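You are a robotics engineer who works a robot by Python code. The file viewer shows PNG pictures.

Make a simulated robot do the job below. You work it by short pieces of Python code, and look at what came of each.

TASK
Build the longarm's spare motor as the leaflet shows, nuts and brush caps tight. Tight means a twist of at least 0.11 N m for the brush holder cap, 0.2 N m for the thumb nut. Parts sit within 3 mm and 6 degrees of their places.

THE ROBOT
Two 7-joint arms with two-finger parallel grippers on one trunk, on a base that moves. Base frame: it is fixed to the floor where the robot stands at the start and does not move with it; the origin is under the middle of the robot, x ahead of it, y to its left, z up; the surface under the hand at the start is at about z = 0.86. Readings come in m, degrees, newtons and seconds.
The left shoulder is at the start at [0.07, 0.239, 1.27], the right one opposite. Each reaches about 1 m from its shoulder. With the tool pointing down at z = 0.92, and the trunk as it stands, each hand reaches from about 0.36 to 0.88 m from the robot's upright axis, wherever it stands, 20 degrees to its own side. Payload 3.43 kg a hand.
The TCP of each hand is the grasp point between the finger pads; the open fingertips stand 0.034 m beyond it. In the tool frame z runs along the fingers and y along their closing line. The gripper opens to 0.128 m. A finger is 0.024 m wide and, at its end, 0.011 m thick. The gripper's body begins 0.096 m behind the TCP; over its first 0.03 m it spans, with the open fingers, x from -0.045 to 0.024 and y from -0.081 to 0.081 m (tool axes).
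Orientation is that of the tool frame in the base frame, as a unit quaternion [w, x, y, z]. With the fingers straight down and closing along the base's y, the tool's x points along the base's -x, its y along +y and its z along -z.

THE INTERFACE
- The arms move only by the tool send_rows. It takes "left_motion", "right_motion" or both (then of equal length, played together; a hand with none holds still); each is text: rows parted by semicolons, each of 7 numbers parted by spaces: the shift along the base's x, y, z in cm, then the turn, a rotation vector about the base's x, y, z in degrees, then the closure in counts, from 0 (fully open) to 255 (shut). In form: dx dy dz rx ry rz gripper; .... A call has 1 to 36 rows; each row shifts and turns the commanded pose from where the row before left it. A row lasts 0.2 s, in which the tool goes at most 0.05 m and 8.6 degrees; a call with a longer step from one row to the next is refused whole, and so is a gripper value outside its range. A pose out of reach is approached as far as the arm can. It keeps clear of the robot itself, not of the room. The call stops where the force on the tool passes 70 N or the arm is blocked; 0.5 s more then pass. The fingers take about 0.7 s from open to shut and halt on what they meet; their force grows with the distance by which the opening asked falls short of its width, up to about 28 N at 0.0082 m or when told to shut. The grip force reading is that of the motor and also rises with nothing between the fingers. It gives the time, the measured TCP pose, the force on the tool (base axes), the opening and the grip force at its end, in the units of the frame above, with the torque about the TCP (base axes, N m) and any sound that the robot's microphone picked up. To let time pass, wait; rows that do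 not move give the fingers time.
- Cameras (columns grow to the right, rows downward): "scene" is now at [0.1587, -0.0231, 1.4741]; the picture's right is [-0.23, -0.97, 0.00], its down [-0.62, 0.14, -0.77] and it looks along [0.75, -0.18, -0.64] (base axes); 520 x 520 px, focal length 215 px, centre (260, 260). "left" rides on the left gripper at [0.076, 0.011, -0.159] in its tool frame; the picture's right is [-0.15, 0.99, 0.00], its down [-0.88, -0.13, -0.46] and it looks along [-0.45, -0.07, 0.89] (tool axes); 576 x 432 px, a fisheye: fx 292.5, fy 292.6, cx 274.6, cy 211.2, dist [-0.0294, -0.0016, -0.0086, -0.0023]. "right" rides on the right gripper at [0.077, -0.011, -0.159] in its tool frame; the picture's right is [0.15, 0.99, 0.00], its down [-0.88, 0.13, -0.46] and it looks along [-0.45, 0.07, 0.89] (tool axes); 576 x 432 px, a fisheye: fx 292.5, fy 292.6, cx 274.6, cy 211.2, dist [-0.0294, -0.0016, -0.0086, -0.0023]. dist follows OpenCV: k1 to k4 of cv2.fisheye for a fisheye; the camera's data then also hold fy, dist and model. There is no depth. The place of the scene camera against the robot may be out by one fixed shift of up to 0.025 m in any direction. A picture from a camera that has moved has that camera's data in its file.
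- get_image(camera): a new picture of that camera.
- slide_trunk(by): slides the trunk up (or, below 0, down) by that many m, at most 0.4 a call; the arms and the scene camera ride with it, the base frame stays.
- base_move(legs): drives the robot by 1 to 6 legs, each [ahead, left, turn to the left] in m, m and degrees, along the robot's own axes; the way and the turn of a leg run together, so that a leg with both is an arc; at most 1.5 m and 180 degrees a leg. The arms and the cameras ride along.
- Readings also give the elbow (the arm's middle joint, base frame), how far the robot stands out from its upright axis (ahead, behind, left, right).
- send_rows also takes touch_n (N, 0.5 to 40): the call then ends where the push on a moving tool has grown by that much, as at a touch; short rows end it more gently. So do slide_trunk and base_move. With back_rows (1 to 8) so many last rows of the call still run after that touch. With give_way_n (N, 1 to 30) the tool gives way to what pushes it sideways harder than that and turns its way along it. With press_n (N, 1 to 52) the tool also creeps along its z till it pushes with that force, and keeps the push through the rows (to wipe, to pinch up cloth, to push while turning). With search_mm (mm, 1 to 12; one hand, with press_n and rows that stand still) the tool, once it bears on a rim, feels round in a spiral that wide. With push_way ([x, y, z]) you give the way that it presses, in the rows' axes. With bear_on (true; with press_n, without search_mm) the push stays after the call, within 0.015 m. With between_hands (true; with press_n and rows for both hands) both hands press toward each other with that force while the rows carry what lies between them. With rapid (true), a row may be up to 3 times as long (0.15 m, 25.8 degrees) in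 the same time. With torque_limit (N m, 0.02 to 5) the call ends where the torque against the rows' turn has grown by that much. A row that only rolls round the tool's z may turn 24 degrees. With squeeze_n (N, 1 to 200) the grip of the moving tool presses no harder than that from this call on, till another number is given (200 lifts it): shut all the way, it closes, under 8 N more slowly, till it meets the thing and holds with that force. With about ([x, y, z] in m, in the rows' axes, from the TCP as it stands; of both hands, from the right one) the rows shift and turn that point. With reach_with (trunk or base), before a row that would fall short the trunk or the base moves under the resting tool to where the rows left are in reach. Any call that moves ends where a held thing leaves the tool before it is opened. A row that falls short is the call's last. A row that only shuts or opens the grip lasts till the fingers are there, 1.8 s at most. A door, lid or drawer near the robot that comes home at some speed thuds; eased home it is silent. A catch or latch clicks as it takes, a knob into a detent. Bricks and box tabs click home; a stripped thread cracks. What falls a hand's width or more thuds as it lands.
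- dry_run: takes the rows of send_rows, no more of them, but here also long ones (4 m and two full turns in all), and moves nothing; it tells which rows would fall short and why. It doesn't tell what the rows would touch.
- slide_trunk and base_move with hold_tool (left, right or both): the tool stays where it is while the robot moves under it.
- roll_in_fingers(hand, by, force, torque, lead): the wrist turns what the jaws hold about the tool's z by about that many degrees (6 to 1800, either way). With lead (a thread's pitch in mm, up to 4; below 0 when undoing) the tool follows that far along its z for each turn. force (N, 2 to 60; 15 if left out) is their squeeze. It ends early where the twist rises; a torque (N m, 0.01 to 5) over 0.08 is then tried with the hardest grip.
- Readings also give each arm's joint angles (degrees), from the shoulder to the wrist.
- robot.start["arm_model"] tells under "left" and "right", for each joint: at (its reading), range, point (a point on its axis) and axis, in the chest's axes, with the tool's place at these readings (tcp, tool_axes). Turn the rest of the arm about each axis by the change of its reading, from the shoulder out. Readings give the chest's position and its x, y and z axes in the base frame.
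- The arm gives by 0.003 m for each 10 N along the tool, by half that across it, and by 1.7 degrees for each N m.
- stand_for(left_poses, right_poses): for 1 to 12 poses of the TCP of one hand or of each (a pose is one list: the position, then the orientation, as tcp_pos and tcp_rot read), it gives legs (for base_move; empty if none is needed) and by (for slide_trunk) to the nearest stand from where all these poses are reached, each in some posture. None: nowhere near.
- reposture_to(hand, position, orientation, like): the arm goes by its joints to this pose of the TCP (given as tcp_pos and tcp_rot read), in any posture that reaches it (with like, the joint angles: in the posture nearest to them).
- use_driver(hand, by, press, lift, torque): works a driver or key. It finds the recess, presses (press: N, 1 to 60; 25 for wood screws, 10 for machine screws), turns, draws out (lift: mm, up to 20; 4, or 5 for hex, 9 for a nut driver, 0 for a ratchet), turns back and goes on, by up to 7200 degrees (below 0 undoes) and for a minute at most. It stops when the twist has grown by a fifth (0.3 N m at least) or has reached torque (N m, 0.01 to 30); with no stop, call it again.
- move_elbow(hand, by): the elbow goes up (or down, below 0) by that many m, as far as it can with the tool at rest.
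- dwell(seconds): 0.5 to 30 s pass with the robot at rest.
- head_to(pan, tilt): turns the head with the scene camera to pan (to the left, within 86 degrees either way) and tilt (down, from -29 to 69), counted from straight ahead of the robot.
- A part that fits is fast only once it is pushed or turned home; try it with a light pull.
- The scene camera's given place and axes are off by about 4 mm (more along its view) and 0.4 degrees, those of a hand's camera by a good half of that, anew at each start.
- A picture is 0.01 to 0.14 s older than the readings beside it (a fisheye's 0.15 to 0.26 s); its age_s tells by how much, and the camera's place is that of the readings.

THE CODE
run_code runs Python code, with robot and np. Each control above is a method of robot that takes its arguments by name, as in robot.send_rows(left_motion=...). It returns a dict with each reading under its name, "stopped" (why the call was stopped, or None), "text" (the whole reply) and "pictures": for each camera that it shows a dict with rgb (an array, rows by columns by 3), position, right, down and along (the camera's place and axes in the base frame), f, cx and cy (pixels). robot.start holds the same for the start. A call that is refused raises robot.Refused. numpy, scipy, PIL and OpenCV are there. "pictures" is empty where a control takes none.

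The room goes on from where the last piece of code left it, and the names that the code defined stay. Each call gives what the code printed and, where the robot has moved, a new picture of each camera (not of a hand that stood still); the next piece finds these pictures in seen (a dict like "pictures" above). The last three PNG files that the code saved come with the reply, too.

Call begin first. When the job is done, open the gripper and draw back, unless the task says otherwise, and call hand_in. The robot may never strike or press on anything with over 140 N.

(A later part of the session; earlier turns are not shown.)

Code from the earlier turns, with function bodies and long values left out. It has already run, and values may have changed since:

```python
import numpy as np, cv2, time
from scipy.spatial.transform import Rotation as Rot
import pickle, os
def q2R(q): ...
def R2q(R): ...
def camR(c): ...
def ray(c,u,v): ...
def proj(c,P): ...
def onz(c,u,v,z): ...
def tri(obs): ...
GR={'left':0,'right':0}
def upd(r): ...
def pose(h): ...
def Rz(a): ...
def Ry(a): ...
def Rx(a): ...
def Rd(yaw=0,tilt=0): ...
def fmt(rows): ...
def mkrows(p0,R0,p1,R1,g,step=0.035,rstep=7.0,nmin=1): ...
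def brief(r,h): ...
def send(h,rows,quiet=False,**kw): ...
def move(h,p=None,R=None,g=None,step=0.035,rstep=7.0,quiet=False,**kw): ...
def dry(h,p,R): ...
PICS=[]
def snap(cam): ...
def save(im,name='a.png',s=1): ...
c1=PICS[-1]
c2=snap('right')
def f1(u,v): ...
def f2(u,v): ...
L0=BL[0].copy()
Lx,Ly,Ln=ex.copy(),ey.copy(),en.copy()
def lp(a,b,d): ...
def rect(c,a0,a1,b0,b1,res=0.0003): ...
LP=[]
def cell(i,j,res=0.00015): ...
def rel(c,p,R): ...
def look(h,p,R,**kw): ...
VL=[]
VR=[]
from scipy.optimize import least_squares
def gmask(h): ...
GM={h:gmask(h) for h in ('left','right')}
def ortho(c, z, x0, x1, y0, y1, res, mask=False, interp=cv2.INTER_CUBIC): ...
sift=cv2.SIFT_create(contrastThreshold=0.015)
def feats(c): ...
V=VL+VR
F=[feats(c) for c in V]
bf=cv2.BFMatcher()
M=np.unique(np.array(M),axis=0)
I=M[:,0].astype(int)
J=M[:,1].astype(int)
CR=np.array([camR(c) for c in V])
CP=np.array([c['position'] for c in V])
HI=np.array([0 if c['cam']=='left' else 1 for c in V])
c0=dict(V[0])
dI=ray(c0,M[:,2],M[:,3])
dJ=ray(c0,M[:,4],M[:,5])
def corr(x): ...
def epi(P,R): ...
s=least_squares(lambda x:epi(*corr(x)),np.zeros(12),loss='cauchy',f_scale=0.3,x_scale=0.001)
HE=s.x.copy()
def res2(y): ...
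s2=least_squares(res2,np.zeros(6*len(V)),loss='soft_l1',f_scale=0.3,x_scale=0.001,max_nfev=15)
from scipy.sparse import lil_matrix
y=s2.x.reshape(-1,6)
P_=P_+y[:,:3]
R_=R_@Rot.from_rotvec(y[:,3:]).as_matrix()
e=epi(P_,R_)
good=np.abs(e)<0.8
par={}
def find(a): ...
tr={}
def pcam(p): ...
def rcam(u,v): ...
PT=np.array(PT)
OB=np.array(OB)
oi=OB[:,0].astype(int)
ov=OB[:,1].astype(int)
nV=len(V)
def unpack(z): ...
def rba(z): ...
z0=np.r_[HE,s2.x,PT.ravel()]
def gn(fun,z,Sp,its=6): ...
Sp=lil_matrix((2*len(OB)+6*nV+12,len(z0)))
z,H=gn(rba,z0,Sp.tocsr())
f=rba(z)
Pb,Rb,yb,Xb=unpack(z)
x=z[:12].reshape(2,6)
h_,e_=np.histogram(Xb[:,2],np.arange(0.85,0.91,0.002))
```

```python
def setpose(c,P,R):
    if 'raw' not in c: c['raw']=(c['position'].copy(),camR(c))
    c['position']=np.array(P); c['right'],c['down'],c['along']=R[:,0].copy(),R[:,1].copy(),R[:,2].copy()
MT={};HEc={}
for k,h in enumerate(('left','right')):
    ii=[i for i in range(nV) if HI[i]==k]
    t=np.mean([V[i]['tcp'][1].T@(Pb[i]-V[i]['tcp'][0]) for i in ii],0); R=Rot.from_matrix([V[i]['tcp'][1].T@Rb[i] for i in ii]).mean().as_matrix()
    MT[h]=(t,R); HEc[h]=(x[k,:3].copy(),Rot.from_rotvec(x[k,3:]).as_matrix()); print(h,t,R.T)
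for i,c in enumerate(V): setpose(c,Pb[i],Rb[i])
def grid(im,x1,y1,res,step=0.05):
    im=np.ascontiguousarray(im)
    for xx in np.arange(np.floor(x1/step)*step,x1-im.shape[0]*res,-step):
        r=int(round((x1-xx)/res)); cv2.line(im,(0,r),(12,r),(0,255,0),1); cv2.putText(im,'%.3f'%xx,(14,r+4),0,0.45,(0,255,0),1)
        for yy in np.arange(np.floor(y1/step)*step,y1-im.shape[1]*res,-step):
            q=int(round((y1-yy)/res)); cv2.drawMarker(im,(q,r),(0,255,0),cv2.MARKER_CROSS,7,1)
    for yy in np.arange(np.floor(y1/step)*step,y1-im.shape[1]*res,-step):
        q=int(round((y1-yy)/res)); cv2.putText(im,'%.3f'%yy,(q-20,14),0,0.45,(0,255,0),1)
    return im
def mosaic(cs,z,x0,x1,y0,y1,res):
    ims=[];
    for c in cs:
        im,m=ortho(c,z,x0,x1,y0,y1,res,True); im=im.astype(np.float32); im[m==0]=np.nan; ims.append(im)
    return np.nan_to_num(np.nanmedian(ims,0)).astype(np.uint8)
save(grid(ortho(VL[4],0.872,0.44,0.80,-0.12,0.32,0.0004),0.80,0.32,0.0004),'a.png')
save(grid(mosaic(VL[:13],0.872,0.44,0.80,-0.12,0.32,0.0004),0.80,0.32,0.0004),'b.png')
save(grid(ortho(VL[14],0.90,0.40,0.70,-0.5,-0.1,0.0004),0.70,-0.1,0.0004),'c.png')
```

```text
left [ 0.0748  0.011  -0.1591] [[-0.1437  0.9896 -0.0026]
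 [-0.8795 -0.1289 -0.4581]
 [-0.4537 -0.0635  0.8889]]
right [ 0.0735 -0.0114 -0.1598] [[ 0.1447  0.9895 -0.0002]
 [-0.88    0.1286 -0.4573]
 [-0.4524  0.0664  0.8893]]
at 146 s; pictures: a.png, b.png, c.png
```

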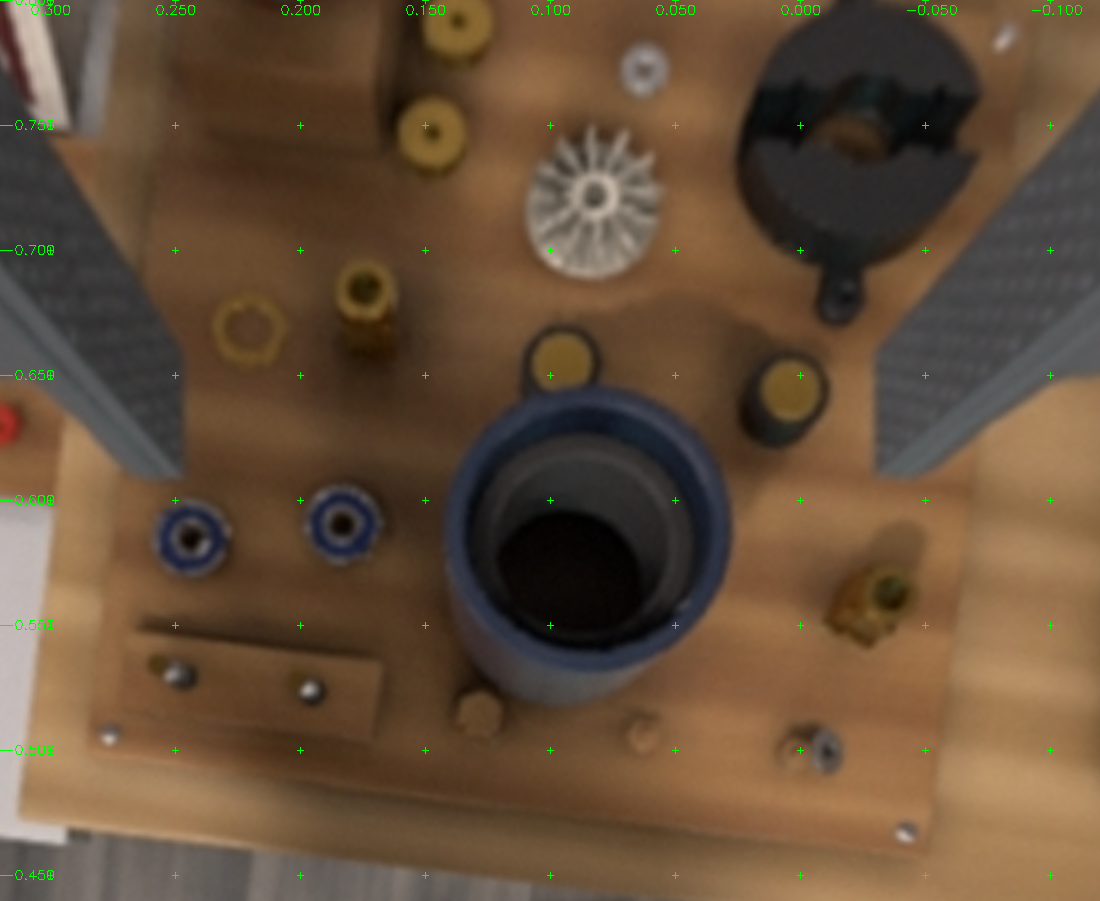

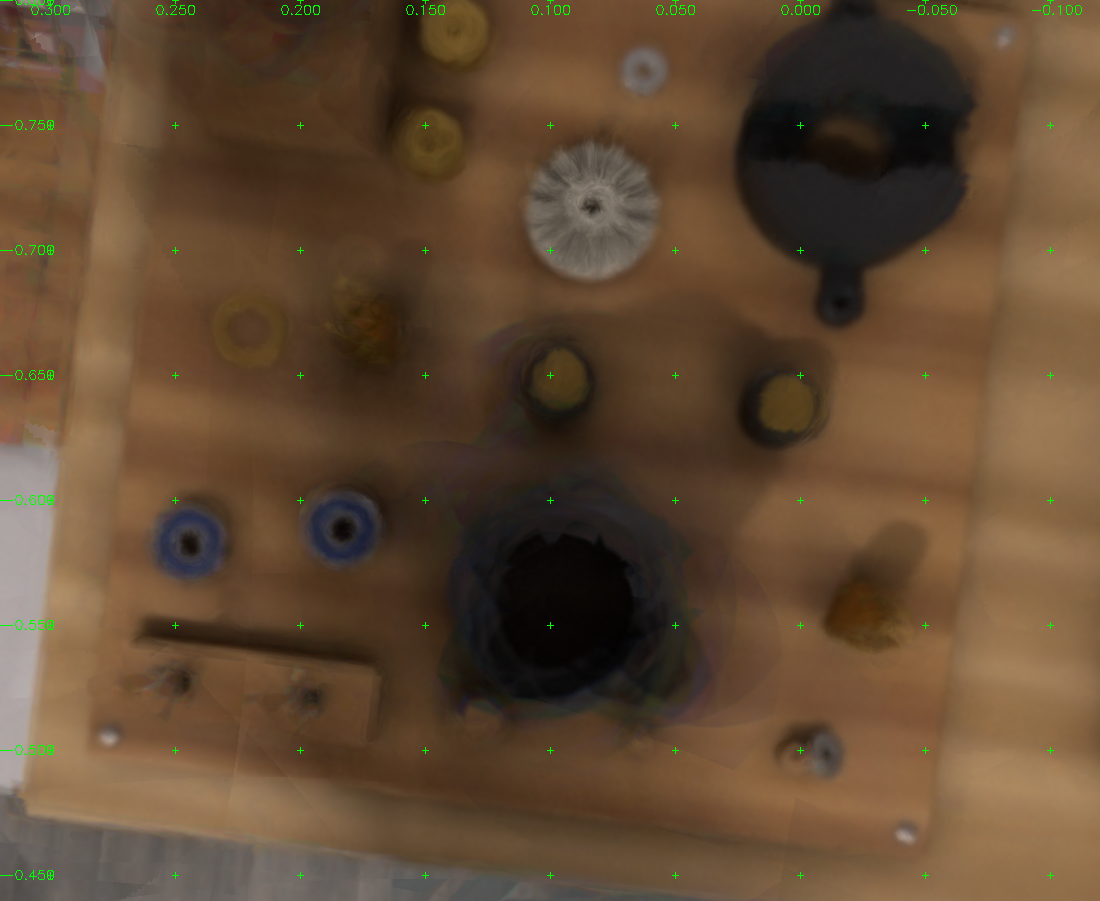

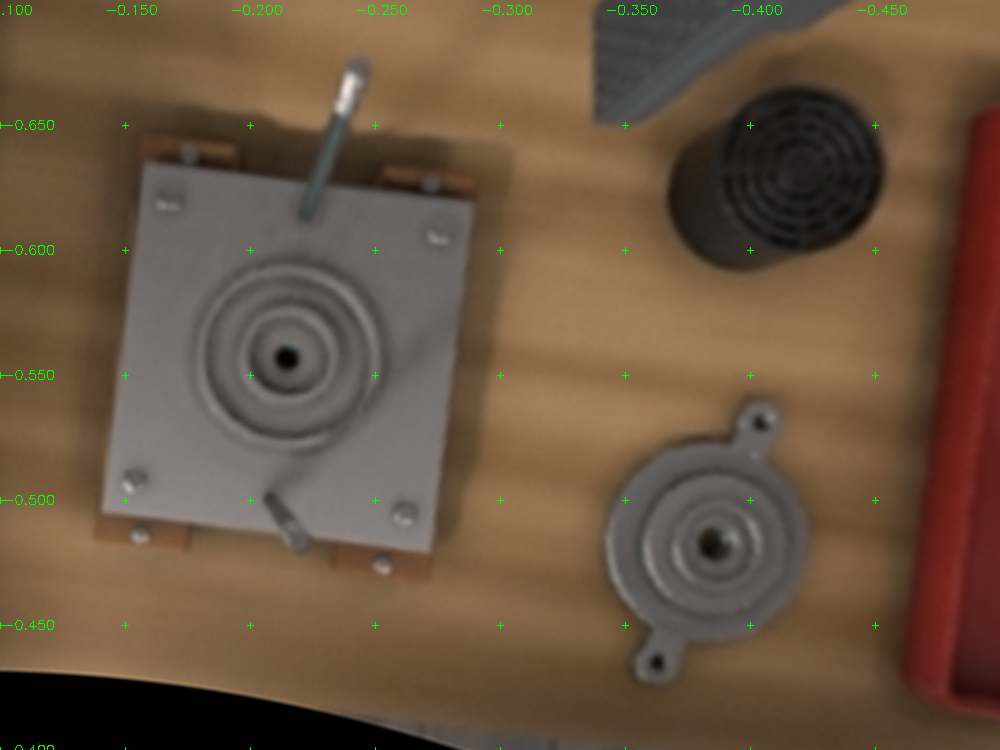

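```python
def fixc(c):
    h=c['cam']
    if h=='scene' or 'raw' in c: return c
    R=camR(c); P=c['position']+R@HEc[h][0]; R=R@HEc[h][1]
    p,Rt=c['tcp']; P2=p+Rt@MT[h][0]; R2=Rt@MT[h][1]
    setpose(c,(P+P2)/2,Rot.from_matrix([R,R2]).mean([0.65,0.35]).as_matrix()); return c
_snap=snap
def snap(cam,n=1):
    c=_snap(cam)
    if n>1:
        ims=[c['rgb'].astype(np.float32)]+[robot.get_image(camera=cam)['pictures'][cam]['rgb'].astype(np.float32) for i in range(n-1)]
        c['rgb']=np.round(np.mean(ims,0)).astype(np.uint8)
    return fixc(c)
def vcam(c,P,size,n=400,up=None):
    P=np.asarray(P,float); a=P-c['position']; d=np.linalg.norm(a); a/=d
    if up is None: up=np.array([0.3,0,1.])
    r=np.cross(a,up); r/=np.linalg.norm(r); dn=np.cross(a,r)
    v=dict(position=c['position'],right=r,down=dn,along=a,f=n*d/size,cx=(n-1)/2,cy=(n-1)/2)
    uu,vv=np.meshgrid(np.arange(n),np.arange(n)); uv=proj(c,c['position']+ray(v,uu,vv)).astype(np.float32)
    v['rgb']=cv2.remap(c['rgb'],uv[...,0],uv[...,1],cv2.INTER_CUBIC); v['src']=c
    return v
def enh(im,sig=4,k=0.8,gam=0.75):
    im=im.astype(np.float32); bl=cv2.GaussianBlur(im,(0,0),sig); im=np.clip(im+k*(im-bl),0,255)
    return (255*(im/255)**gam).astype(np.uint8)
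def tile(ims,nc):
    ims=list(ims)
    while len(ims)%nc: ims.append(np.zeros_like(ims[0]))
    return np.vstack([np.hstack(ims[i:i+nc]) for i in range(0,len(ims),nc)])
def visible(c,P):
    u,v=proj(c,np.asarray(P,float))
    return 5<u<570 and 5<v<426 and GM[c['cam']][int(v),int(u)]>0
def crops(cs,P,size,name='a.png',n=350,nc=4,draw=None,up=None):
    ims=[]
    for c in cs:
        if not visible(c,P): continue
        v=vcam(c,P,size,n,up); im=enh(v['rgb'],sig=n/size*0.0012)
        if draw: draw(v,im)
        cv2.putText(im,str(c['idx']),(3,14),0,0.5,(0,255,0),1); ims.append(im)
    save(tile(ims,min(nc,len(ims))),name)
a=robot.get_image(camera='left')['pictures']['left']['rgb'].astype(float); b=robot.get_image(camera='left')['pictures']['left']['rgb'].astype(float); print('noise',(a-b).std())
W1=[]
move('left',[0.45,0.25,1.12],Rd(-7,30))
for p,yaw,tx,ty in [((0.47,0.22,1.00),-7,0,45),((0.52,0.22,0.98),-7,0,20),((0.45,0.12,1.04),-7,0,35),((0.45,-0.02,1.00),-7,0,45),((0.50,-0.02,0.96),-7,0,20),((0.54,-0.035,0.98),-7,0,0)]:
    W1.append(look('left',np.array(p),Rx(tx)@Rd(yaw,ty)))
crops(W1,[0.499,-0.005,0.875],0.06,'a.png',nc=3)
crops(W1,[0.524,0.22,0.89],0.11,'b.png',n=450,nc=3)
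crops(W1,[0.555,-0.022,0.885],0.06,'c.png',nc=3)
```

```text
noise 4.255949662260699
left t=148.5 p=[0.4604 0.2811 1.1433] F=[ 0.1 -0.2 -0.1] T=[-0.03  0.   -0.01] gap=0.1284 gf=0.1 stop=None
   ! left hand out of reach, approached as far as the arm can: row 5 (row 5: joint 4 at its end (1 is at the shoulder); short by 0.01 m and 2.0 degrees)
   ! left hand out of reach, approached as far as the arm can: row 1 (row 1: joint 4 at its end (1 is at the shoulder); short by 0.03 m and 4.0 degrees)
off by 0.153802080610114
   ! left hand out of reach, approached as far as the arm can: row 3 (row 3: joint 4 at its end (1 is at the shoulder); short by 0.027 m and 3.0 degrees)
off by 0.060840282708087404
   ! left hand out of reach, approached as far as the arm can: row 1 (row 1: joint 4 at its end (1 is at the shoulder); short by 0.021 m and 2.0 degrees)
off by 0.17673002008713742
at 159 s; pictures: scene, left, a.png, b.png, c.png
```

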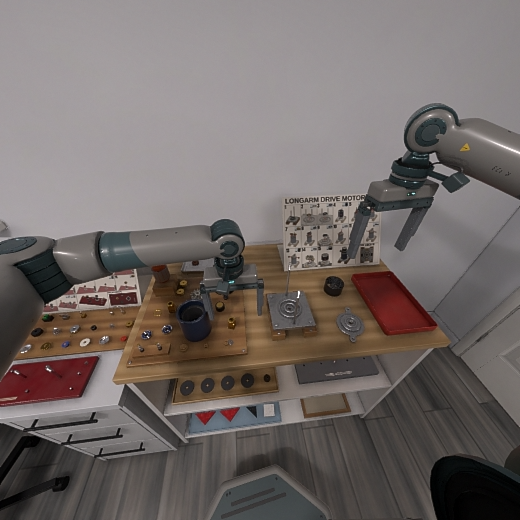

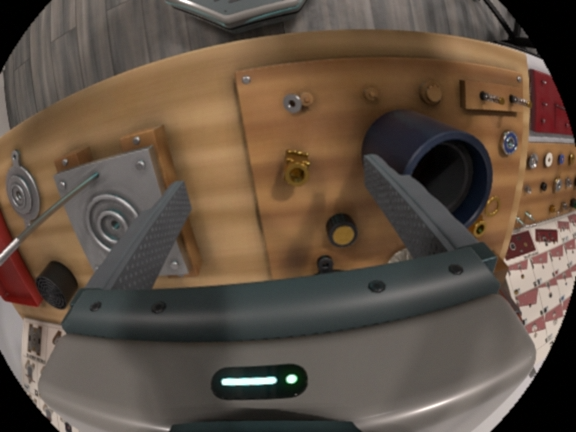

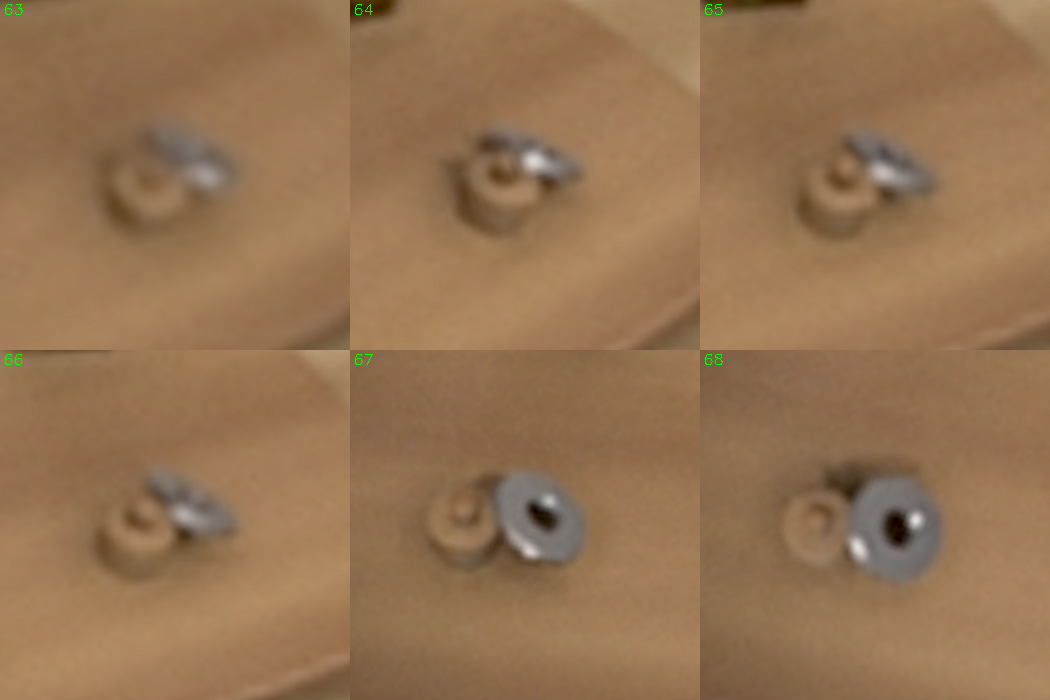

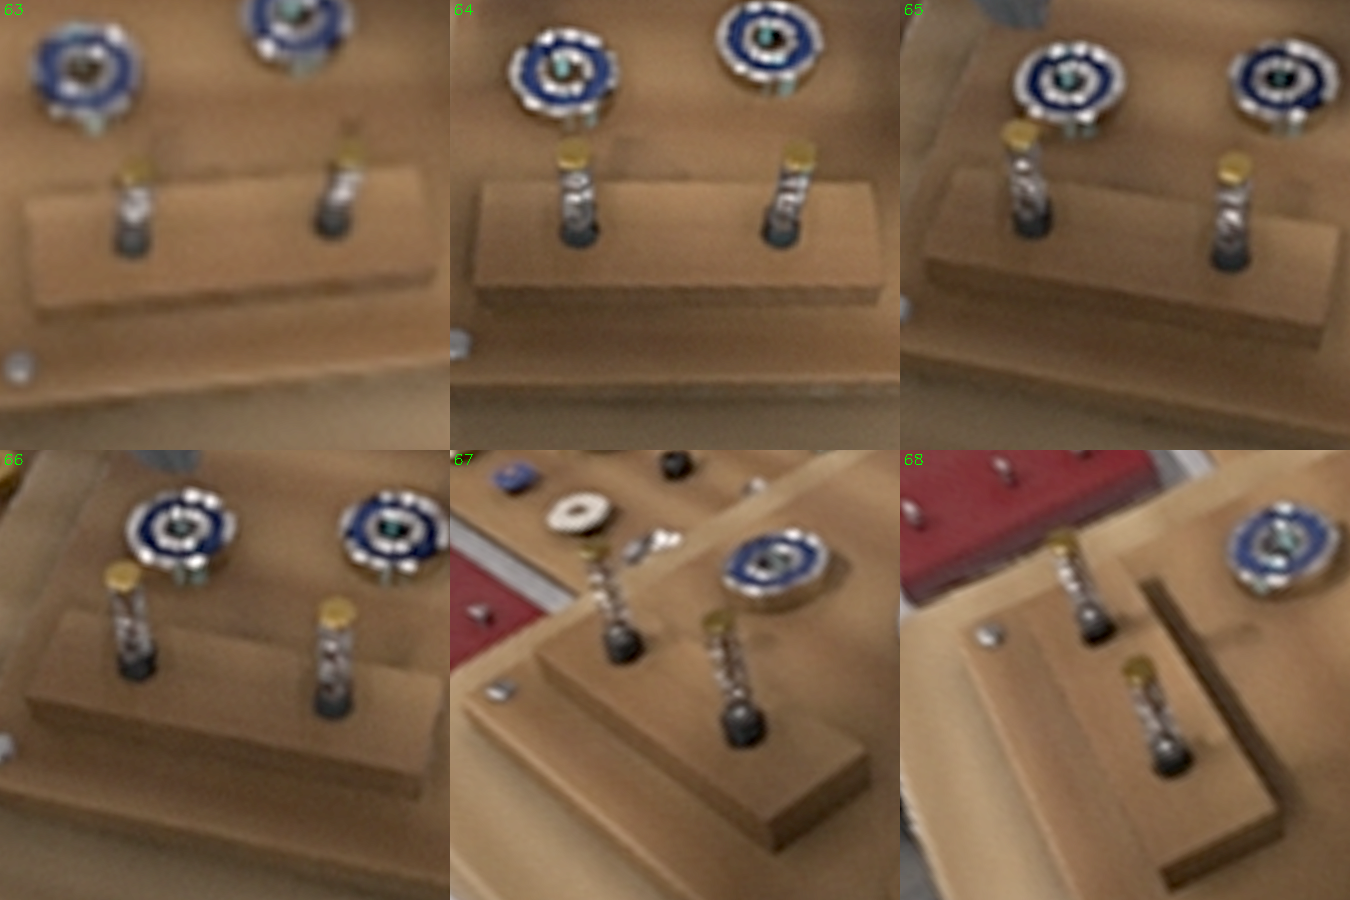

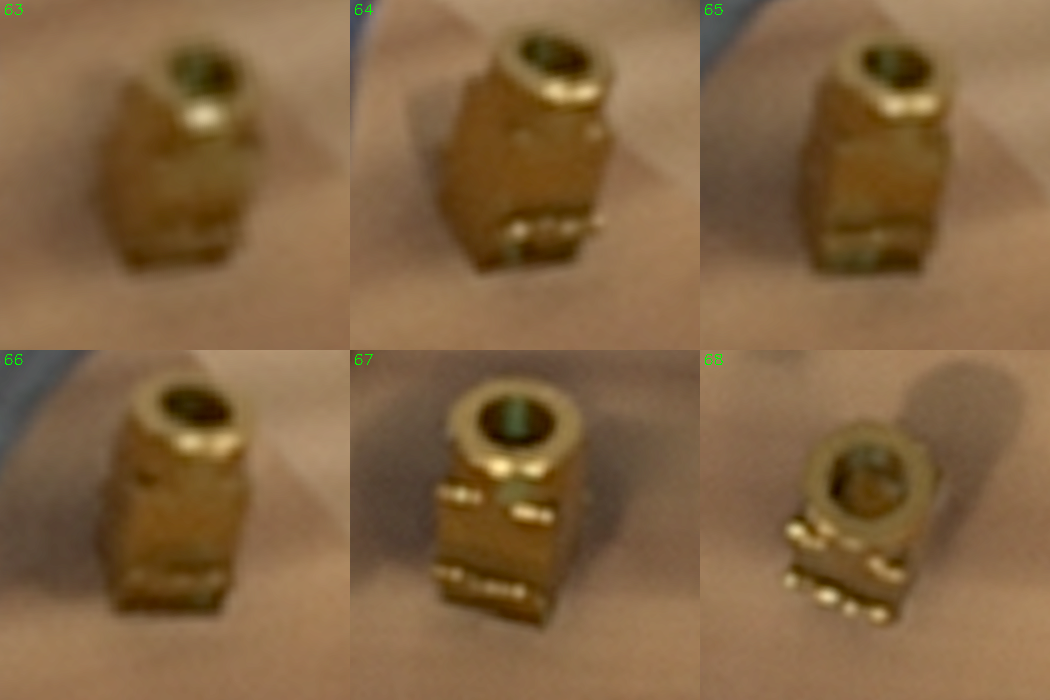

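```python
def snap(cam,n=4):
    c=_snap(cam)
    ims=[c['rgb'].astype(np.float32)]+[robot.get_image(camera=cam)['pictures'][cam]['rgb'].astype(np.float32) for i in range(n-1)]
    c['rgb']=np.round(np.mean(ims,0)).astype(np.uint8)
    return fixc(c)
def okdry(h,rows):
    if len(rows)>36:
        a=np.array(rows); k=int(np.ceil(len(a)/36)); rows=[list(a[i:i+k,:6].sum(0))+[a[i,6]] for i in range(0,len(a),k)]
    t=robot.dry_run(**{h+'_motion':fmt(rows)})['text']
    if 'every row is in reach' not in t: raise RuntimeError(t)
r=move('left',[0.54,-0.035,1.02],Rd(-7,0))
def shift(c1,c2):
    a=ortho(c1,0.871,0.47,0.58,-0.07,0.03,0.0003); b=ortho(dict(c1,rgb=c2['rgb']),0.871,0.47,0.58,-0.07,0.03,0.0003)
    f=lambda x:(lambda g:g-cv2.GaussianBlur(g,(0,0),12))(cv2.cvtColor(x,cv2.COLOR_RGB2GRAY).astype(np.float32))
    cc,w=cv2.findTransformECC(f(a),f(b),np.eye(2,3,dtype=np.float32),cv2.MOTION_TRANSLATION)
    return np.array([w[1,2],w[0,2]])*0.3
upd(robot.dwell(seconds=1)); t0=time.time(); ca=snap('left'); print(time.time()-t0)
tot=np.zeros(2)
for d in [(0,0),(0,0),(0,0),(0.3,0),(0.3,0),(0.3,0),(0,0.5),(0,0.5),(-0.5,0),(0,-0.5),(3,3),(-3,-3),(30,0),(-30,0),(0,0),(0,0)]:
    r=send('left',[[d[0]/10,d[1]/10,0,0,0,0,0]],quiet=True); tot+=d
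    r=upd(robot.dwell(seconds=0.5)); cb=snap('left')
    try: sh=shift(ca,cb)
    except Exception as e: sh=None
    print(d,tot,sh,np.round((pose('left')[0]-[0.54,-0.035,1.02])*1000,1),np.round((cb['raw'][0]-ca['raw'][0])*1000,1),r['time'])
```

```text
left t=160.3 p=[ 0.5399 -0.0344  1.0205] F=[ 0.1 -0.5 -0.6] T=[ 0.02 -0.01  0.04] gap=0.1284 gf=0.1 stop=None
4.356952905654907
(0, 0) [0. 0.] [-0.0857 -0.0845] [-0.2  0.6  0.7] [ 0.   0.  -0.1] 162.0
(0, 0) [0. 0.] [-0.0765 -0.0559] [-0.2  0.6  0.7] [ 0.   0.1 -0.1] 162.8
(0, 0) [0. 0.] [-0.0799 -0.0598] [-0.2  0.6  0.7] [ 0.   0.1 -0.1] 163.6
(0.3, 0) [0.3 0. ] [0.2486 1.5018] [0.  1.4 0.8] [ 0.5  1.7 -1. ] 165.3
(0.3, 0) [0.6 0. ] [0.2197 1.5065] [0.  1.4 0.8] [ 0.5  1.7 -1. ] 166.1
(0.3, 0) [0.9 0. ] [0.1884 1.4761] [0.  1.3 0.8] [ 0.5  1.7 -1. ] 166.9
(0, 0.5) [0.9 0.5] [0.5256 1.4902] [-0.1  1.7  1.7] [ 0.9  1.9 -0.9] 167.7
(0, 0.5) [0.9 1. ] [0.457  1.5313] [-0.1  1.7  1.7] [ 0.9  1.9 -0.9] 168.5
(-0.5, 0) [0.4 1. ] [0.3127 2.2029] [-0.2  2.4  0.9] [ 0.9  2.5 -0.6] 169.4
(0, -0.5) [0.4 0.5] [0.3561 2.2612] [-0.2  2.5  0.9] [ 0.9  2.5 -0.6] 170.2
(3, 3) [3.4 3.5] None [1.7 5.3 0.8] [5.1 5.7 0.3] 171.4
(-3, -3) [0.4 0.5] [-0.3876  2.6261] [-1.   2.8  1.4] [ 0.6  2.  -0.4] 172.5
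(30, 0) [30.4  0.5] None [29.5  0.2  1.6] [31.   2.4 -1.2] 173.9
(-30, 0) [0.4 0.5] [0.7374 2.6106] [-0.2  3.   1.2] [ 1.2  2.7 -1.4] 175.2
(0, 0) [0.4 0.5] [0.8248 2.5053] [-0.1  3.   1.2] [ 1.3  2.7 -1.4] 175.9
(0, 0) [0.4 0.5] [0.7867 2.462 ] [-0.1  3.   1.1] [ 1.3  2.7 -1.4] 176.7
at 177 s; pictures: scene, left
```

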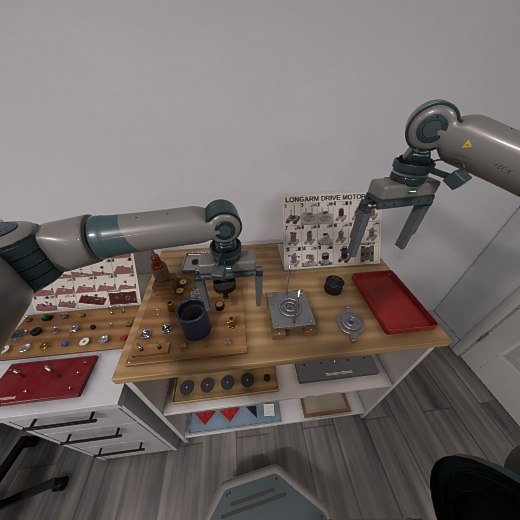

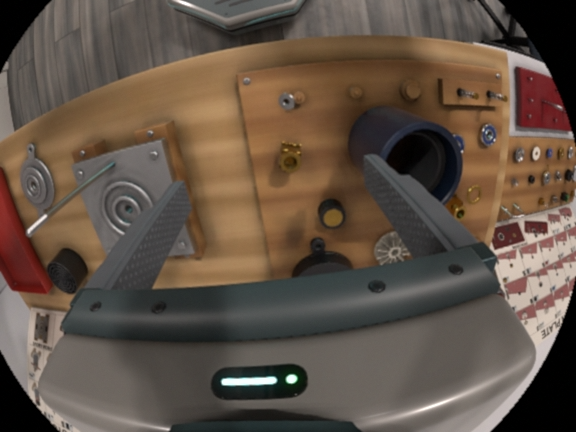

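```python
def hp(im,s=8):
    g=np.log(cv2.cvtColor(im,cv2.COLOR_RGB2GRAY).astype(np.float32)+8); return g-cv2.GaussianBlur(g,(0,0),s)
def sweep(cs,box,zs,res=0.0007):
    out=[]
    for z in zs:
        A=[]
        for c in cs:
            im,m=ortho(c,z,*box,res,True); g=hp(im,5); g[m==0]=np.nan; A.append(g)
        A=np.array(A); out.append(np.nanmean(np.abs(A-np.nanmedian(A,0))))
    return np.round(np.array(out)*1000,2)
import warnings; warnings.filterwarnings('ignore')
zs=np.arange(0.866,0.8751,0.001); print(zs,sweep(VL[:14],(0.655,0.69,0.2,0.24),zs),sweep(VL[:14],(0.755,0.79,0.045,0.08),zs),sweep(VL[:14],(0.455,0.485,-0.055,0.05),zs))
zs=np.arange(0.855,0.8651,0.001); print(zs,sweep(V,(0.45,0.8,-0.135,-0.10),zs),sweep(VR[:10]+VL[13:],(0.53,0.58,-0.45,-0.31),zs))
zs=np.arange(0.894,0.9051,0.001); print(zs,sweep(VR[:10]+VL[13:],(0.47,0.52,-0.28,-0.23),zs),sweep(VR[:10]+VL[13:],(0.6,0.645,-0.2,-0.15),zs))
save(grid(mosaic(V,0.86,0.33,1.0,-0.75,0.36,0.0008),1.0,0.36,0.0008,0.05),'a.png')
save(grid(mosaic(VR[:10]+VL[13:],0.90,0.45,0.67,-0.32,-0.11,0.00025),0.67,-0.11,0.00025,0.025),'b.png')
```

```text
[0.866 0.867 0.868 0.869 0.87  0.871 0.872 0.873 0.874 0.875] [33.81 33.36 32.82 32.11 31.38 30.61 29.85 29.09 28.39 27.67] [24.86 23.4  21.81 20.3  18.86 17.57 16.59 16.   15.96 16.5 ] [12.82 12.38 12.03 11.8  11.73 11.73 11.94 12.28 12.77 13.33]
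[0.855 0.856 0.857 0.858 0.859 0.86  0.861 0.862 0.863 0.864 0.865] [8.52 8.4  8.29 8.2  8.13 8.08 8.05 8.07 8.11 8.18 8.27] [10.11  9.9   9.66  9.4   9.11  8.81  8.53  8.24  8.    7.8   7.73]
[0.894 0.895 0.896 0.897 0.898 0.899 0.9   0.901 0.902 0.903 0.904 0.905] [42.32 40.89 39.45 38.   36.66 35.56 34.96 34.91 35.54 36.62 37.97 39.45] [38.77 38.26 37.8  37.34 36.91 36.51 36.26 36.2  36.35 36.85 37.54 38.41]
at 177 s; pictures: a.png, b.png
```

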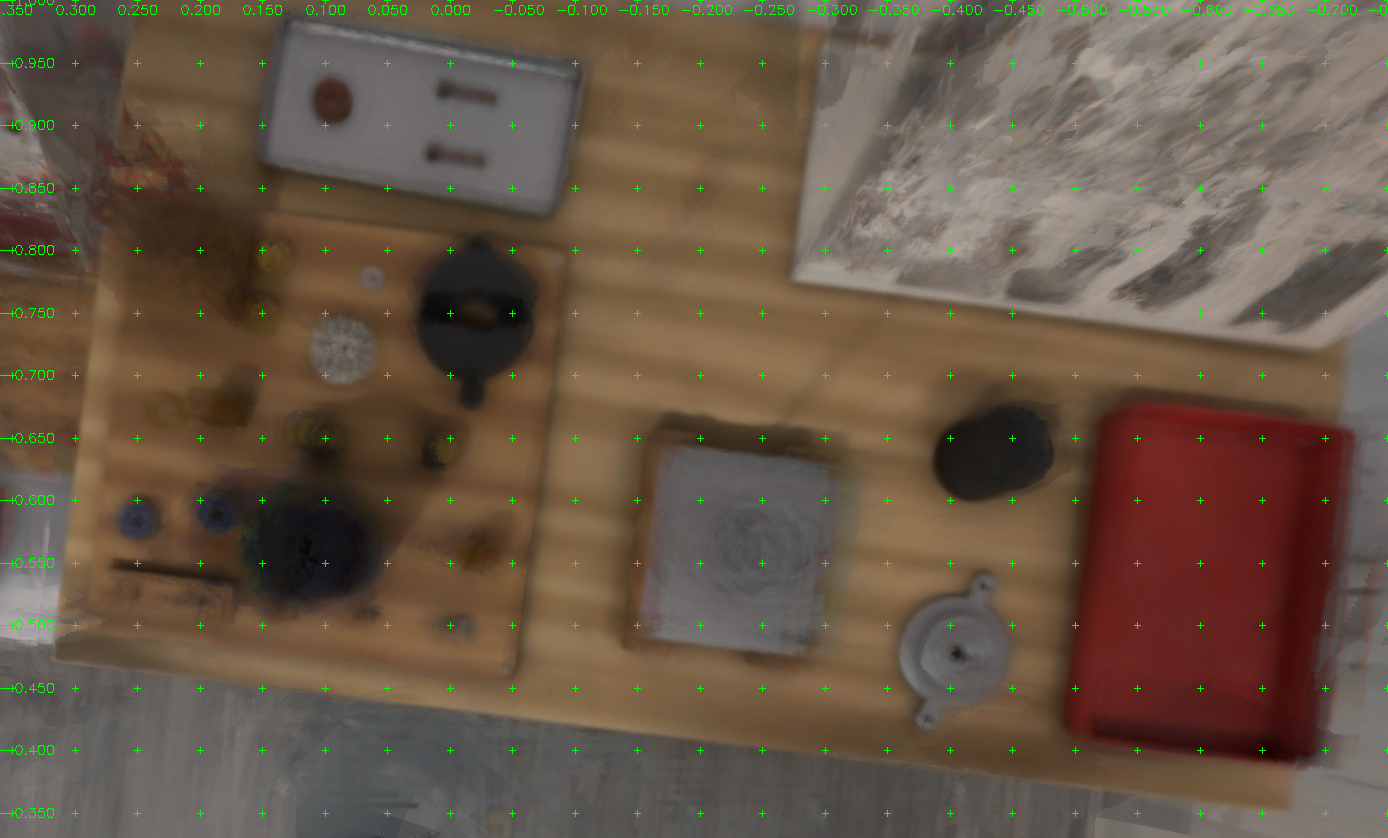

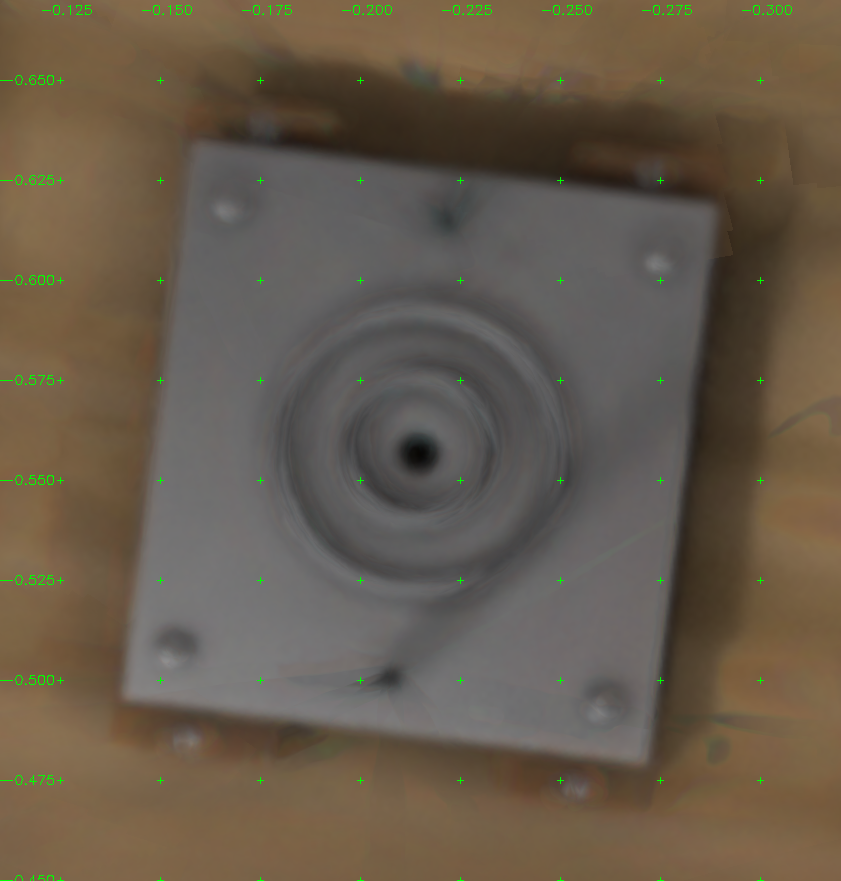

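```python
def gray(c,s=0.7):
    k='g%.1f'%s
    if k not in c or c.get(k+'id')!=id(c['rgb']):
        g=np.sqrt(c['rgb'].astype(np.float32).mean(2)); g=cv2.GaussianBlur(g,(0,0),s)
        c[k]=np.dstack([g,cv2.Sobel(g,cv2.CV_32F,1,0,ksize=1)/2,cv2.Sobel(g,cv2.CV_32F,0,1,ksize=1)/2]); c[k+'id']=id(c['rgb'])
    return c[k]
def samp(im,uv,interp=cv2.INTER_LINEAR): return cv2.remap(im,np.ascontiguousarray(uv[...,0],np.float32),np.ascontiguousarray(uv[...,1],np.float32),interp)
PG=np.stack(np.meshgrid(np.arange(-6,7.),np.arange(-6,7.)),-1).reshape(-1,2); PW=np.exp(-(PG**2).sum(1)/(2*4.5**2)); PW/=PW.sum()
def nrm(a):
    a=a-(a*PW).sum(-1,keepdims=True); s=np.sqrt((a*a*PW).sum(-1,keepdims=True))+1e-4; return a/s,s
def cmask(c): return c.get('mask',GM[c['cam']])
def patchQ(c,uv,X,N):
    g=uv[:,None,:]+PG; d=ray(c,g[...,0],g[...,1])
    t=((X-c['position'])*N).sum(1)[:,None]/(d*N[:,None,:]).sum(-1)
    return c['position']+d*t[...,None]
def lk(c,Q,T,off=None):
    uv=proj(c,Q); off=np.zeros((len(Q),2)) if off is None else off
    for s,n in ((1.5,3),(0.7,4)):
        G=gray(c,s)
        for it in range(n):
            S=samp(G,uv+off[:,None]); a,sd=nrm(S[...,0]); g=S[...,1:]/sd[...,None]
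            g=g-(g*PW[:,None]).sum(1,keepdims=True); g=g-a[...,None]*(g*(a*PW)[...,None]).sum(1,keepdims=True)
            Hm=np.einsum('npi,npj,p->nij',g,g,PW); b=np.einsum('npi,np,p->ni',g,T-a,PW)
            off=off+np.clip(np.linalg.solve(Hm+2e-3*np.eye(2),b[...,None])[...,0],-1.2,1.2)
    ncc=(a*T*PW).sum(1); ok=samp(cmask(c),uv+off[:,None],cv2.INTER_NEAREST).min(1)>0
    cov=np.linalg.inv(Hm+1e-5*np.eye(2))*(2*(1-ncc)/6+0.001)[:,None,None]+0.06**2*np.eye(2)
    return uv[:,len(PG)//2]+off,ncc*ok*(np.abs(off).max(1)<5),cov,off
def newlm(c,others,zs=np.arange(0.856,0.912,0.002),nmax=250):
    g=gray(c)[...,0]; m=cv2.erode(cmask(c),np.ones((15,15),np.uint8))
    uv=cv2.goodFeaturesToTrack(g,nmax,0.002,8,mask=m,blockSize=5)[:,0].astype(float)
    d=ray(c,uv[:,0],uv[:,1]); k=d[:,2]<-0.3; uv=uv[k]; d=d[k]
    T,_=nrm(samp(gray(c),uv[:,None]+PG)[...,0]); up=np.tile([0,0,1.],(len(uv),1))
    best=np.full(len(uv),-1.); BX=np.zeros((len(uv),3)); BN=up.copy()
    cands=[(onz(c,uv[:,0],uv[:,1],z),up) for z in zs]
    for dd in (-0.003,0,0.003): cands.append((c['position']+d*(((L0+dd*Ln-c['position'])@Ln)/(d@Ln))[:,None],np.tile(Ln,(len(uv),1))))
    for X,N in cands:
        Q=patchQ(c,uv,X,N); sc_=[]
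        for o in others:
            p=proj(o,Q); a,_=nrm(samp(gray(o)[...,0].copy(),p)); sc_.append((a*T*PW).sum(1)*(samp(cmask(o),p,cv2.INTER_NEAREST).min(1)>0))
        sc_=np.sort(sc_,0)[-4:].mean(0); k=(sc_>best)&(X[:,2]>0.85)&(X[:,2]<1.15); best[k]=sc_[k]; BX[k]=X[k]; BN[k]=N[k]
    k=best>0.88
    return dict(host=c,uv=uv[k],X=BX[k],N=BN[k],T=T[k])
t0=time.time()
ALLV=V+W1+LP[1::3]+[c1,c2]
for c in ALLV: fixc(c)
def near(c,cs,n=8,dmin=0.03):
    ds=[(np.linalg.norm(o['position']-c['position']),i) for i,o in enumerate(cs)]
    return [cs[i] for d,i in sorted(ds) if d>dmin][:n]
LM=[newlm(c,near(c,ALLV)) for c in VL+W1[3:]+VR[:10]+[c1]]
print([len(l['X']) for l in LM],time.time()-t0)
```

```text
[76, 85, 69, 87, 85, 102, 111, 88, 111, 45, 52, 55, 91, 103, 120, 122, 87, 64, 27, 44, 78, 134, 106, 104, 108, 103, 137, 63, 96, 99, 84, 58] 55.59978675842285
at 177 s; pictures: none, as the robot has not moved
```

```python
import scipy.sparse as sp
from scipy.sparse.linalg import spsolve
def djac(p):
    Jm=np.zeros(p.shape[:-1]+(2,3)); u0=pcam(p)
    for k in range(3):
        q=p.copy(); q[...,k]+=1e-6; Jm[...,k]=(pcam(q)-u0)/1e-6
    return u0,Jm
def skew(p):
    S=np.zeros(p.shape[:-1]+(3,3)); S[...,0,1]=-p[...,2];S[...,0,2]=p[...,1];S[...,1,0]=p[...,2];S[...,1,2]=-p[...,0];S[...,2,0]=-p[...,1];S[...,2,1]=p[...,0]; return S
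def observe(l,c,maxang=35,thr=0.9):
    a=l['X']-l['host']['position']; b=l['X']-c['position']; na=np.linalg.norm(a,axis=1); nb=np.linalg.norm(b,axis=1)
    ang=np.degrees(np.arccos(np.clip((a*b).sum(1)/na/nb,-1,1))); uv=proj(c,l['X'])
    k=np.where((ang<maxang)&(nb/na>0.55)&(nb/na<1.6)&(uv[:,0]>5)&(uv[:,0]<570)&(uv[:,1]>5)&(uv[:,1]<330))[0]
    if len(k)==0: return k,np.zeros((0,2)),np.zeros((0,2,2))
    Q=patchQ(l['host'],l['uv'][k],l['X'][k],l['N'][k]); uv,ncc,cov,off=lk(c,Q,l['T'][k]); g=ncc>thr
    cov=cov+((ang[k]/35*0.2)**2)[:,None,None]*np.eye(2)
    return k[g],uv[g],cov[g]
def prior(c):
    h=c['cam']; P,R=c['raw']; return P+R@HEc[h][0],R@HEc[h][1]
def BA(views,LM,its=4):
    idx={c['idx']:i for i,c in enumerate(views)}; oi=[];ov=[];ouv=[];ocov=[];base=0
    for l in LM:
        n=len(l['X']); oi.append(base+np.arange(n)); ov.append(np.full(n,idx[l['host']['idx']])); ouv.append(l['uv']); ocov.append(np.tile(np.eye(2)*0.1**2,(n,1,1)))
        for i,c in enumerate(views):
            if c is l['host']: continue
            k,uv,cov=observe(l,c); oi.append(base+k); ov.append(np.full(len(k),i)); ouv.append(uv); ocov.append(cov)
        base+=n
    oi=np.concatenate(oi);ov=np.concatenate(ov);ouv=np.concatenate(ouv);Wm=np.linalg.cholesky(np.linalg.inv(np.concatenate(ocov))).transpose(0,2,1)
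    X=np.concatenate([l['X'] for l in LM]); X0=X.copy(); P=np.array([c['position'] for c in views]); R=np.array([camR(c) for c in views]); nv=len(views); no=len(oi)
    for it in range(its):
        p=np.einsum('nji,nj->ni',R[ov],X[oi]-P[ov]); u,Jp=djac(p); e=np.einsum('nij,nj->ni',Wm,u-ouv); en_=np.linalg.norm(e,axis=1); w=1/np.sqrt(1+(en_/1.5)**2)
        Jp=Wm@Jp*w[:,None,None]; JX=Jp@R[ov].transpose(0,2,1); JJ=np.concatenate([-JX,Jp@skew(p),JX],2)
        cols=np.concatenate([12+6*ov[:,None]+np.arange(6),12+6*nv+3*oi[:,None]+np.arange(3)],1)
        A=sp.csr_matrix((JJ.ravel(),(np.repeat(np.arange(2*no),9),np.repeat(cols,2,0).ravel())),shape=(2*no,12+6*nv+3*len(X))); f=(e*w[:,None]).ravel()
        B=np.zeros((6*nv,12+6*nv)); fb=np.zeros(6*nv); sg=np.array([.0006]*3+[.0012]*3)/1.5
        for i,c in enumerate(views):
            p0,R0=prior(c); k=6*(c['cam']=='right'); fb[6*i:6*i+6]=np.r_[P[i]-p0,Rot.from_matrix(R0.T@R[i]).as_rotvec()]/sg
            B[6*i:6*i+6,12+6*i:18+6*i]=np.diag(1/sg); B[6*i:6*i+3,k:k+3]=-R0/sg[0]; B[6*i+3:6*i+6,k+3:k+6]=-np.eye(3)/sg[3]
        B=sp.hstack([sp.csr_matrix(B),sp.csr_matrix((6*nv,3*len(X)))]); dg=np.r_[np.full(12+6*nv,1.),np.full(3*len(X),1/0.01**2)]
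        Hh=(A.T@A+B.T@B+sp.diags(dg)).tocsr(); g=A.T@f+B.T@fb; m=12+6*nv
        Hcc=Hh[:m,:m].toarray(); Hcx=Hh[:m,m:]; Hx=Hh[m:,m:].tobsr((3,3)); Hx.sort_indices(); Hi=sp.bsr_matrix((np.linalg.inv(Hx.data),Hx.indices,Hx.indptr)); Y=Hcx@Hi
        dc=-np.linalg.solve(Hcc-(Y@Hcx.T).toarray(),g[:m]-Y@g[m:]); dx=-Hi@(g[m:]+Hcx.T@dc)
        for k,h in enumerate(('left','right')): HEc[h]=(HEc[h][0]+dc[6*k:6*k+3],HEc[h][1]@Rot.from_rotvec(dc[6*k+3:6*k+6]).as_matrix())
        y=dc[12:].reshape(-1,6); P=P+y[:,:3]; R=R@Rot.from_rotvec(y[:,3:]).as_matrix(); X=X+dx.reshape(-1,3)
    print('obs',no,'med',np.median(en_),np.median(np.linalg.norm(u-ouv,axis=1)),'prior rms',(fb.reshape(-1,6)*sg).std(0)*1000)
    for i,c in enumerate(views): setpose(c,P[i],R[i])
    cnt=np.bincount(oi[en_<2],minlength=len(X)); bad=np.bincount(oi[en_>=2],minlength=len(X)); base=0
    for l in LM:
        n=len(l['X']); l['X']=X[base:base+n]; k=(cnt[base:base+n]>=4)&(bad[base:base+n]<0.35*cnt[base:base+n]); base+=n
        for a in ('X','uv','N','T'): l[a]=l[a][k]
    for h in HEc: print(h,HEc[h][0]*1000,Rot.from_matrix(HEc[h][1]).as_rotvec(degrees=True))
for i in range(3):
    t0=time.time(); BA(ALLV,LM); print(sum(len(l['X']) for l in LM),time.time()-t0)
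```

```text
obs 32552 med 0.9130903894325568 0.4499540182270345 prior rms [0.5778 0.5965 0.5589 0.8435 0.9467 0.6797]
left [-0.2421  1.2977  1.5972] [-0.0992  0.1533 -0.0736]
right [-0.4658  3.1398  1.4451] [-0.0643 -0.0148  0.079 ]
2049 26.970126628875732
obs 23954 med 0.764824489470898 0.34306101257945776 prior rms [0.5671 0.5709 0.5571 0.8278 0.9099 0.6535]
left [-0.2591  1.2393  1.5969] [-0.1069  0.1564 -0.0687]
right [-0.5145  3.1622  1.389 ] [-0.0596 -0.0059  0.0825]
1997 17.84339952468872
obs 23343 med 0.7538504852635561 0.3346251883168721 prior rms [0.567  0.5717 0.5589 0.8322 0.9059 0.6546]
left [-0.2506  1.231   1.5889] [-0.1087  0.1556 -0.0695]
right [-0.5025  3.1651  1.3794] [-0.0605 -0.0063  0.082 ]
1994 14.75117039680481
at 177 s; pictures: none, as the robot has not moved
```

```python
def updMT():
    for h in ('left','right'):
        cs=[c for c in PICS if c['cam']==h]
        t=np.mean([c['tcp'][1].T@(prior(fixc(c))[0]-c['tcp'][0]) for c in cs],0); R=Rot.from_matrix([c['tcp'][1].T@prior(c)[1] for c in cs]).mean().as_matrix()
        MT[h]=(t,R); print(h,len(cs),t)
updMT()
def tcpof(c):
    R=camR(c)@MT[c['cam']][1].T; return c['position']-R@MT[c['cam']][0],R
def loc(c,verbose=False,nh=14,rounds=2):
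    h=c['cam']; P0,R0=prior(c); p,Rt=c['tcp']; P0=(P0+p+Rt@MT[h][0])/2; R0=Rot.from_matrix([R0,Rt@MT[h][1]]).mean([0.65,0.35]).as_matrix()
    setpose(c,P0,R0); P,R=P0.copy(),R0.copy()
    ls=sorted([l for l in LM if len(l['X']) and l['host'] is not c],key=lambda l:np.linalg.norm(l['host']['position']-P))[:nh]
    sg=np.array([.0005]*3+[.001]*3)/3
    for rd in range(rounds):
        X=[];U=[];C=[]
        for l in ls:
            k,uv,cov=observe(l,c); X.append(l['X'][k]);U.append(uv);C.append(cov)
        X=np.concatenate(X);U=np.concatenate(U);C=np.concatenate(C)
        if len(X)<8: c['nloc']=len(X); print('few landmarks',len(X)); return c
        Wm=np.linalg.cholesky(np.linalg.inv(C)).transpose(0,2,1)
        for it in range(8):
            pp=(X-P)@R; u,Jp=djac(pp); e=np.einsum('nij,nj->ni',Wm,u-U); en_=np.linalg.norm(e,axis=1); w=1/np.sqrt(1+(en_/(1.2 if it>1 else 3))**2)
            Jp=Wm@Jp*w[:,None,None]; A=np.concatenate([-Jp@R.T,Jp@skew(pp)],2).reshape(-1,6); f=(e*w[:,None]).ravel()
            fb=np.r_[P-P0,Rot.from_matrix(R0.T@R).as_rotvec()]
            Hh=A.T@A+np.diag(1/sg**2); d=-np.linalg.solve(Hh,A.T@f+fb/sg**2); P=P+d[:3]; R=R@Rot.from_rotvec(d[3:]).as_matrix()
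        setpose(c,P,R)
    c['nloc']=int((en_<2).sum()); c['lm']=(X,U,en_)
    if verbose: print('loc',c['idx'],c['nloc'],len(X),np.round(np.median(en_),2),'dP',np.round((P-P0)*1000,1))
    return c
t0=time.time()
for c in PICS[-17:]:
    loc(c); p,R=tcpof(c); print(c['nloc'],np.round((p-[0.54,-0.035,1.02])*1000,2),np.round(Rot.from_matrix(R@Rd(-7).T).as_rotvec(degrees=True),2),np.round((c['tcp'][0]-[0.54,-0.035,1.02])*1000,1))
print(time.time()-t0)
```

```text
left 46 [ 0.0744  0.0111 -0.1585]
right 40 [ 0.0735 -0.0115 -0.1593]
258 [-0.6  -0.22  0.93] [-0.06  0.11  0.  ] [-0.2  0.6  0.8]
254 [-0.64 -0.2   0.88] [-0.06  0.11  0.  ] [-0.2  0.6  0.7]
258 [-0.63 -0.17  0.89] [-0.06  0.11  0.  ] [-0.2  0.6  0.7]
262 [-0.63 -0.18  0.89] [-0.06  0.11  0.  ] [-0.2  0.6  0.7]
249 [-0.14  1.43  0.94] [-0.09  0.14  0.01] [0.  1.4 0.8]
260 [-0.17  1.47  0.89] [-0.08  0.13 -0.  ] [0.  1.4 0.8]
261 [-0.19  1.45  0.87] [-0.08  0.14  0.  ] [0.  1.3 0.8]
251 [0.21 1.61 1.09] [-0.08  0.13 -0.  ] [-0.1  1.7  1.7]
252 [0.19 1.64 1.11] [-0.08  0.13 -0.  ] [-0.1  1.7  1.7]
255 [-0.34  1.91  1.16] [-0.06  0.15  0.  ] [-0.2  2.4  0.9]
255 [-0.29  1.97  1.17] [-0.06  0.15  0.01] [-0.2  2.5  0.9]
255 [2.63 4.62 1.23] [-0.08  0.13 -0.01] [1.7 5.3 0.8]
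245 [-0.72  2.46  1.21] [-0.07  0.11  0.01] [-1.   2.8  1.4]
292 [29.99  1.65  0.95] [-0.05  0.09 -0.01] [29.5  0.2  1.6]
250 [-0.11  2.52  0.95] [-0.1  -0.01 -0.06] [-0.2  3.   1.2]
255 [0.14 2.57 0.98] [-0.1  -0.02 -0.06] [-0.1  3.   1.2]
257 [0.12 2.56 0.95] [-0.1  -0.02 -0.06] [-0.1  3.   1.1]
10.268435001373291
at 177 s; pictures: none, as the robot has not moved
```

```python
def move(h,p=None,R=None,g=None,step=0.035,rstep=7.0,quiet=False,check=True,**kw):
    p0,R0=pose(h)
    if p is None: p=p0
    if R is None: R=R0
    if g is None: g=GR[h]
    rows=mkrows(p0,R0,p,R,g,step,rstep)
    if check: okdry(h,rows)
    return send(h,rows,quiet=quiet,**kw)
def look(h,p,R,n=4,**kw):
    r=move(h,np.array(p,float),R,quiet=True,**kw)
    if r['stopped']: raise RuntimeError('stopped')
    upd(robot.dwell(seconds=0.6))
    return loc(snap(h,n))
def tryl(h,lst,out):
    for p,yaw,tx,ty in lst:
        try: out.append(look(h,p,Rz(yaw)@Rx(tx)@Rd(0,ty)))
        except RuntimeError as e:
            print(p,yaw,e)
            if 'stopped'==str(e): raise
    print([(c['idx'],c['nloc']) for c in out])
tops=[]
for c in [VL[1],VL[2],VL[9],VL[14],VL[0]]: pass
print(tri([(VL[1],575.5-680/2.5,299.5-165/2.5),(VL[14],575.5-66/2.5,299.5-96/2.5)]))
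print(tri([(VL[9],575.5-1341/2.5,299.5-181/2.5),(VL[14],575.5-814/2.5,299.5-286/2.5),(VL[17],272,219)]))
print(tri([(VL[14],575.5-828/2.5,299.5-634/2.5),(VL[17],222,135)]))
W2=[]
move('left',[0.6,0.0,1.05],Rd(-7,0))
tryl('left',[((0.66,-0.01,1.0),-7,0,20),((0.72,-0.01,0.97),-7,0,20),((0.78,-0.02,0.97),-7,0,0),((0.80,-0.02,0.97),-7,0,-15),((0.74,0.05,0.96),-7,0,0),((0.70,0.05,0.97),-7,0,20),((0.68,0.10,1.0),-7,0,0),((0.67,0.21,1.0),-7,0,0),((0.65,0.22,0.98),-7,0,20),((0.62,0.22,0.97),-7,0,0)],W2)
crops(W2,[0.735,-0.02,0.89],0.14,'a.png',n=460,nc=3)
crops(W2[5:],[0.667,0.195,0.885],0.09,'b.png',n=460,nc=3)
crops(W2[2:],[0.745,0.11,0.88],0.13,'c.png',n=460,nc=3)
```

```text
(array([0.7754, 0.1969, 1.0685]), [array([ 0.1, -0.5]), array([-0. ,  0.3])])
(array([ 0.6142, -0.2212,  1.0497]), [array([ 0.2, -0.2]), array([ 0.3, -0.2]), array([-0.5,  0.4])])
(array([ 0.501 , -0.2072,  1.0506]), [array([0.3, 0.2]), array([-0.3, -0.1])])
left t=177.9 p=[0.5992 0.0001 1.0508] F=[0.9 0.2 0.1] T=[0.   0.02 0.01] gap=0.1284 gf=0.0 stop=None
(0.8, -0.02, 0.97) -7 left hand would fall short: row 1, 2, 3 (row 1: the arm is stretched; short by 0.005 m and 2.0 degrees; no clear posture reaches the last pose from here; it does with the base 0.2 m ahead and 0.0 to the left; with reach_with the robot looks for a place from which the rows are in reach)
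[(86, 259), (87, 122), (88, 128), (89, 213), (90, 191), (91, 336), (92, 156), (93, 84), (94, 46)]
at 194 s; pictures: scene, left, a.png, b.png, c.png
```

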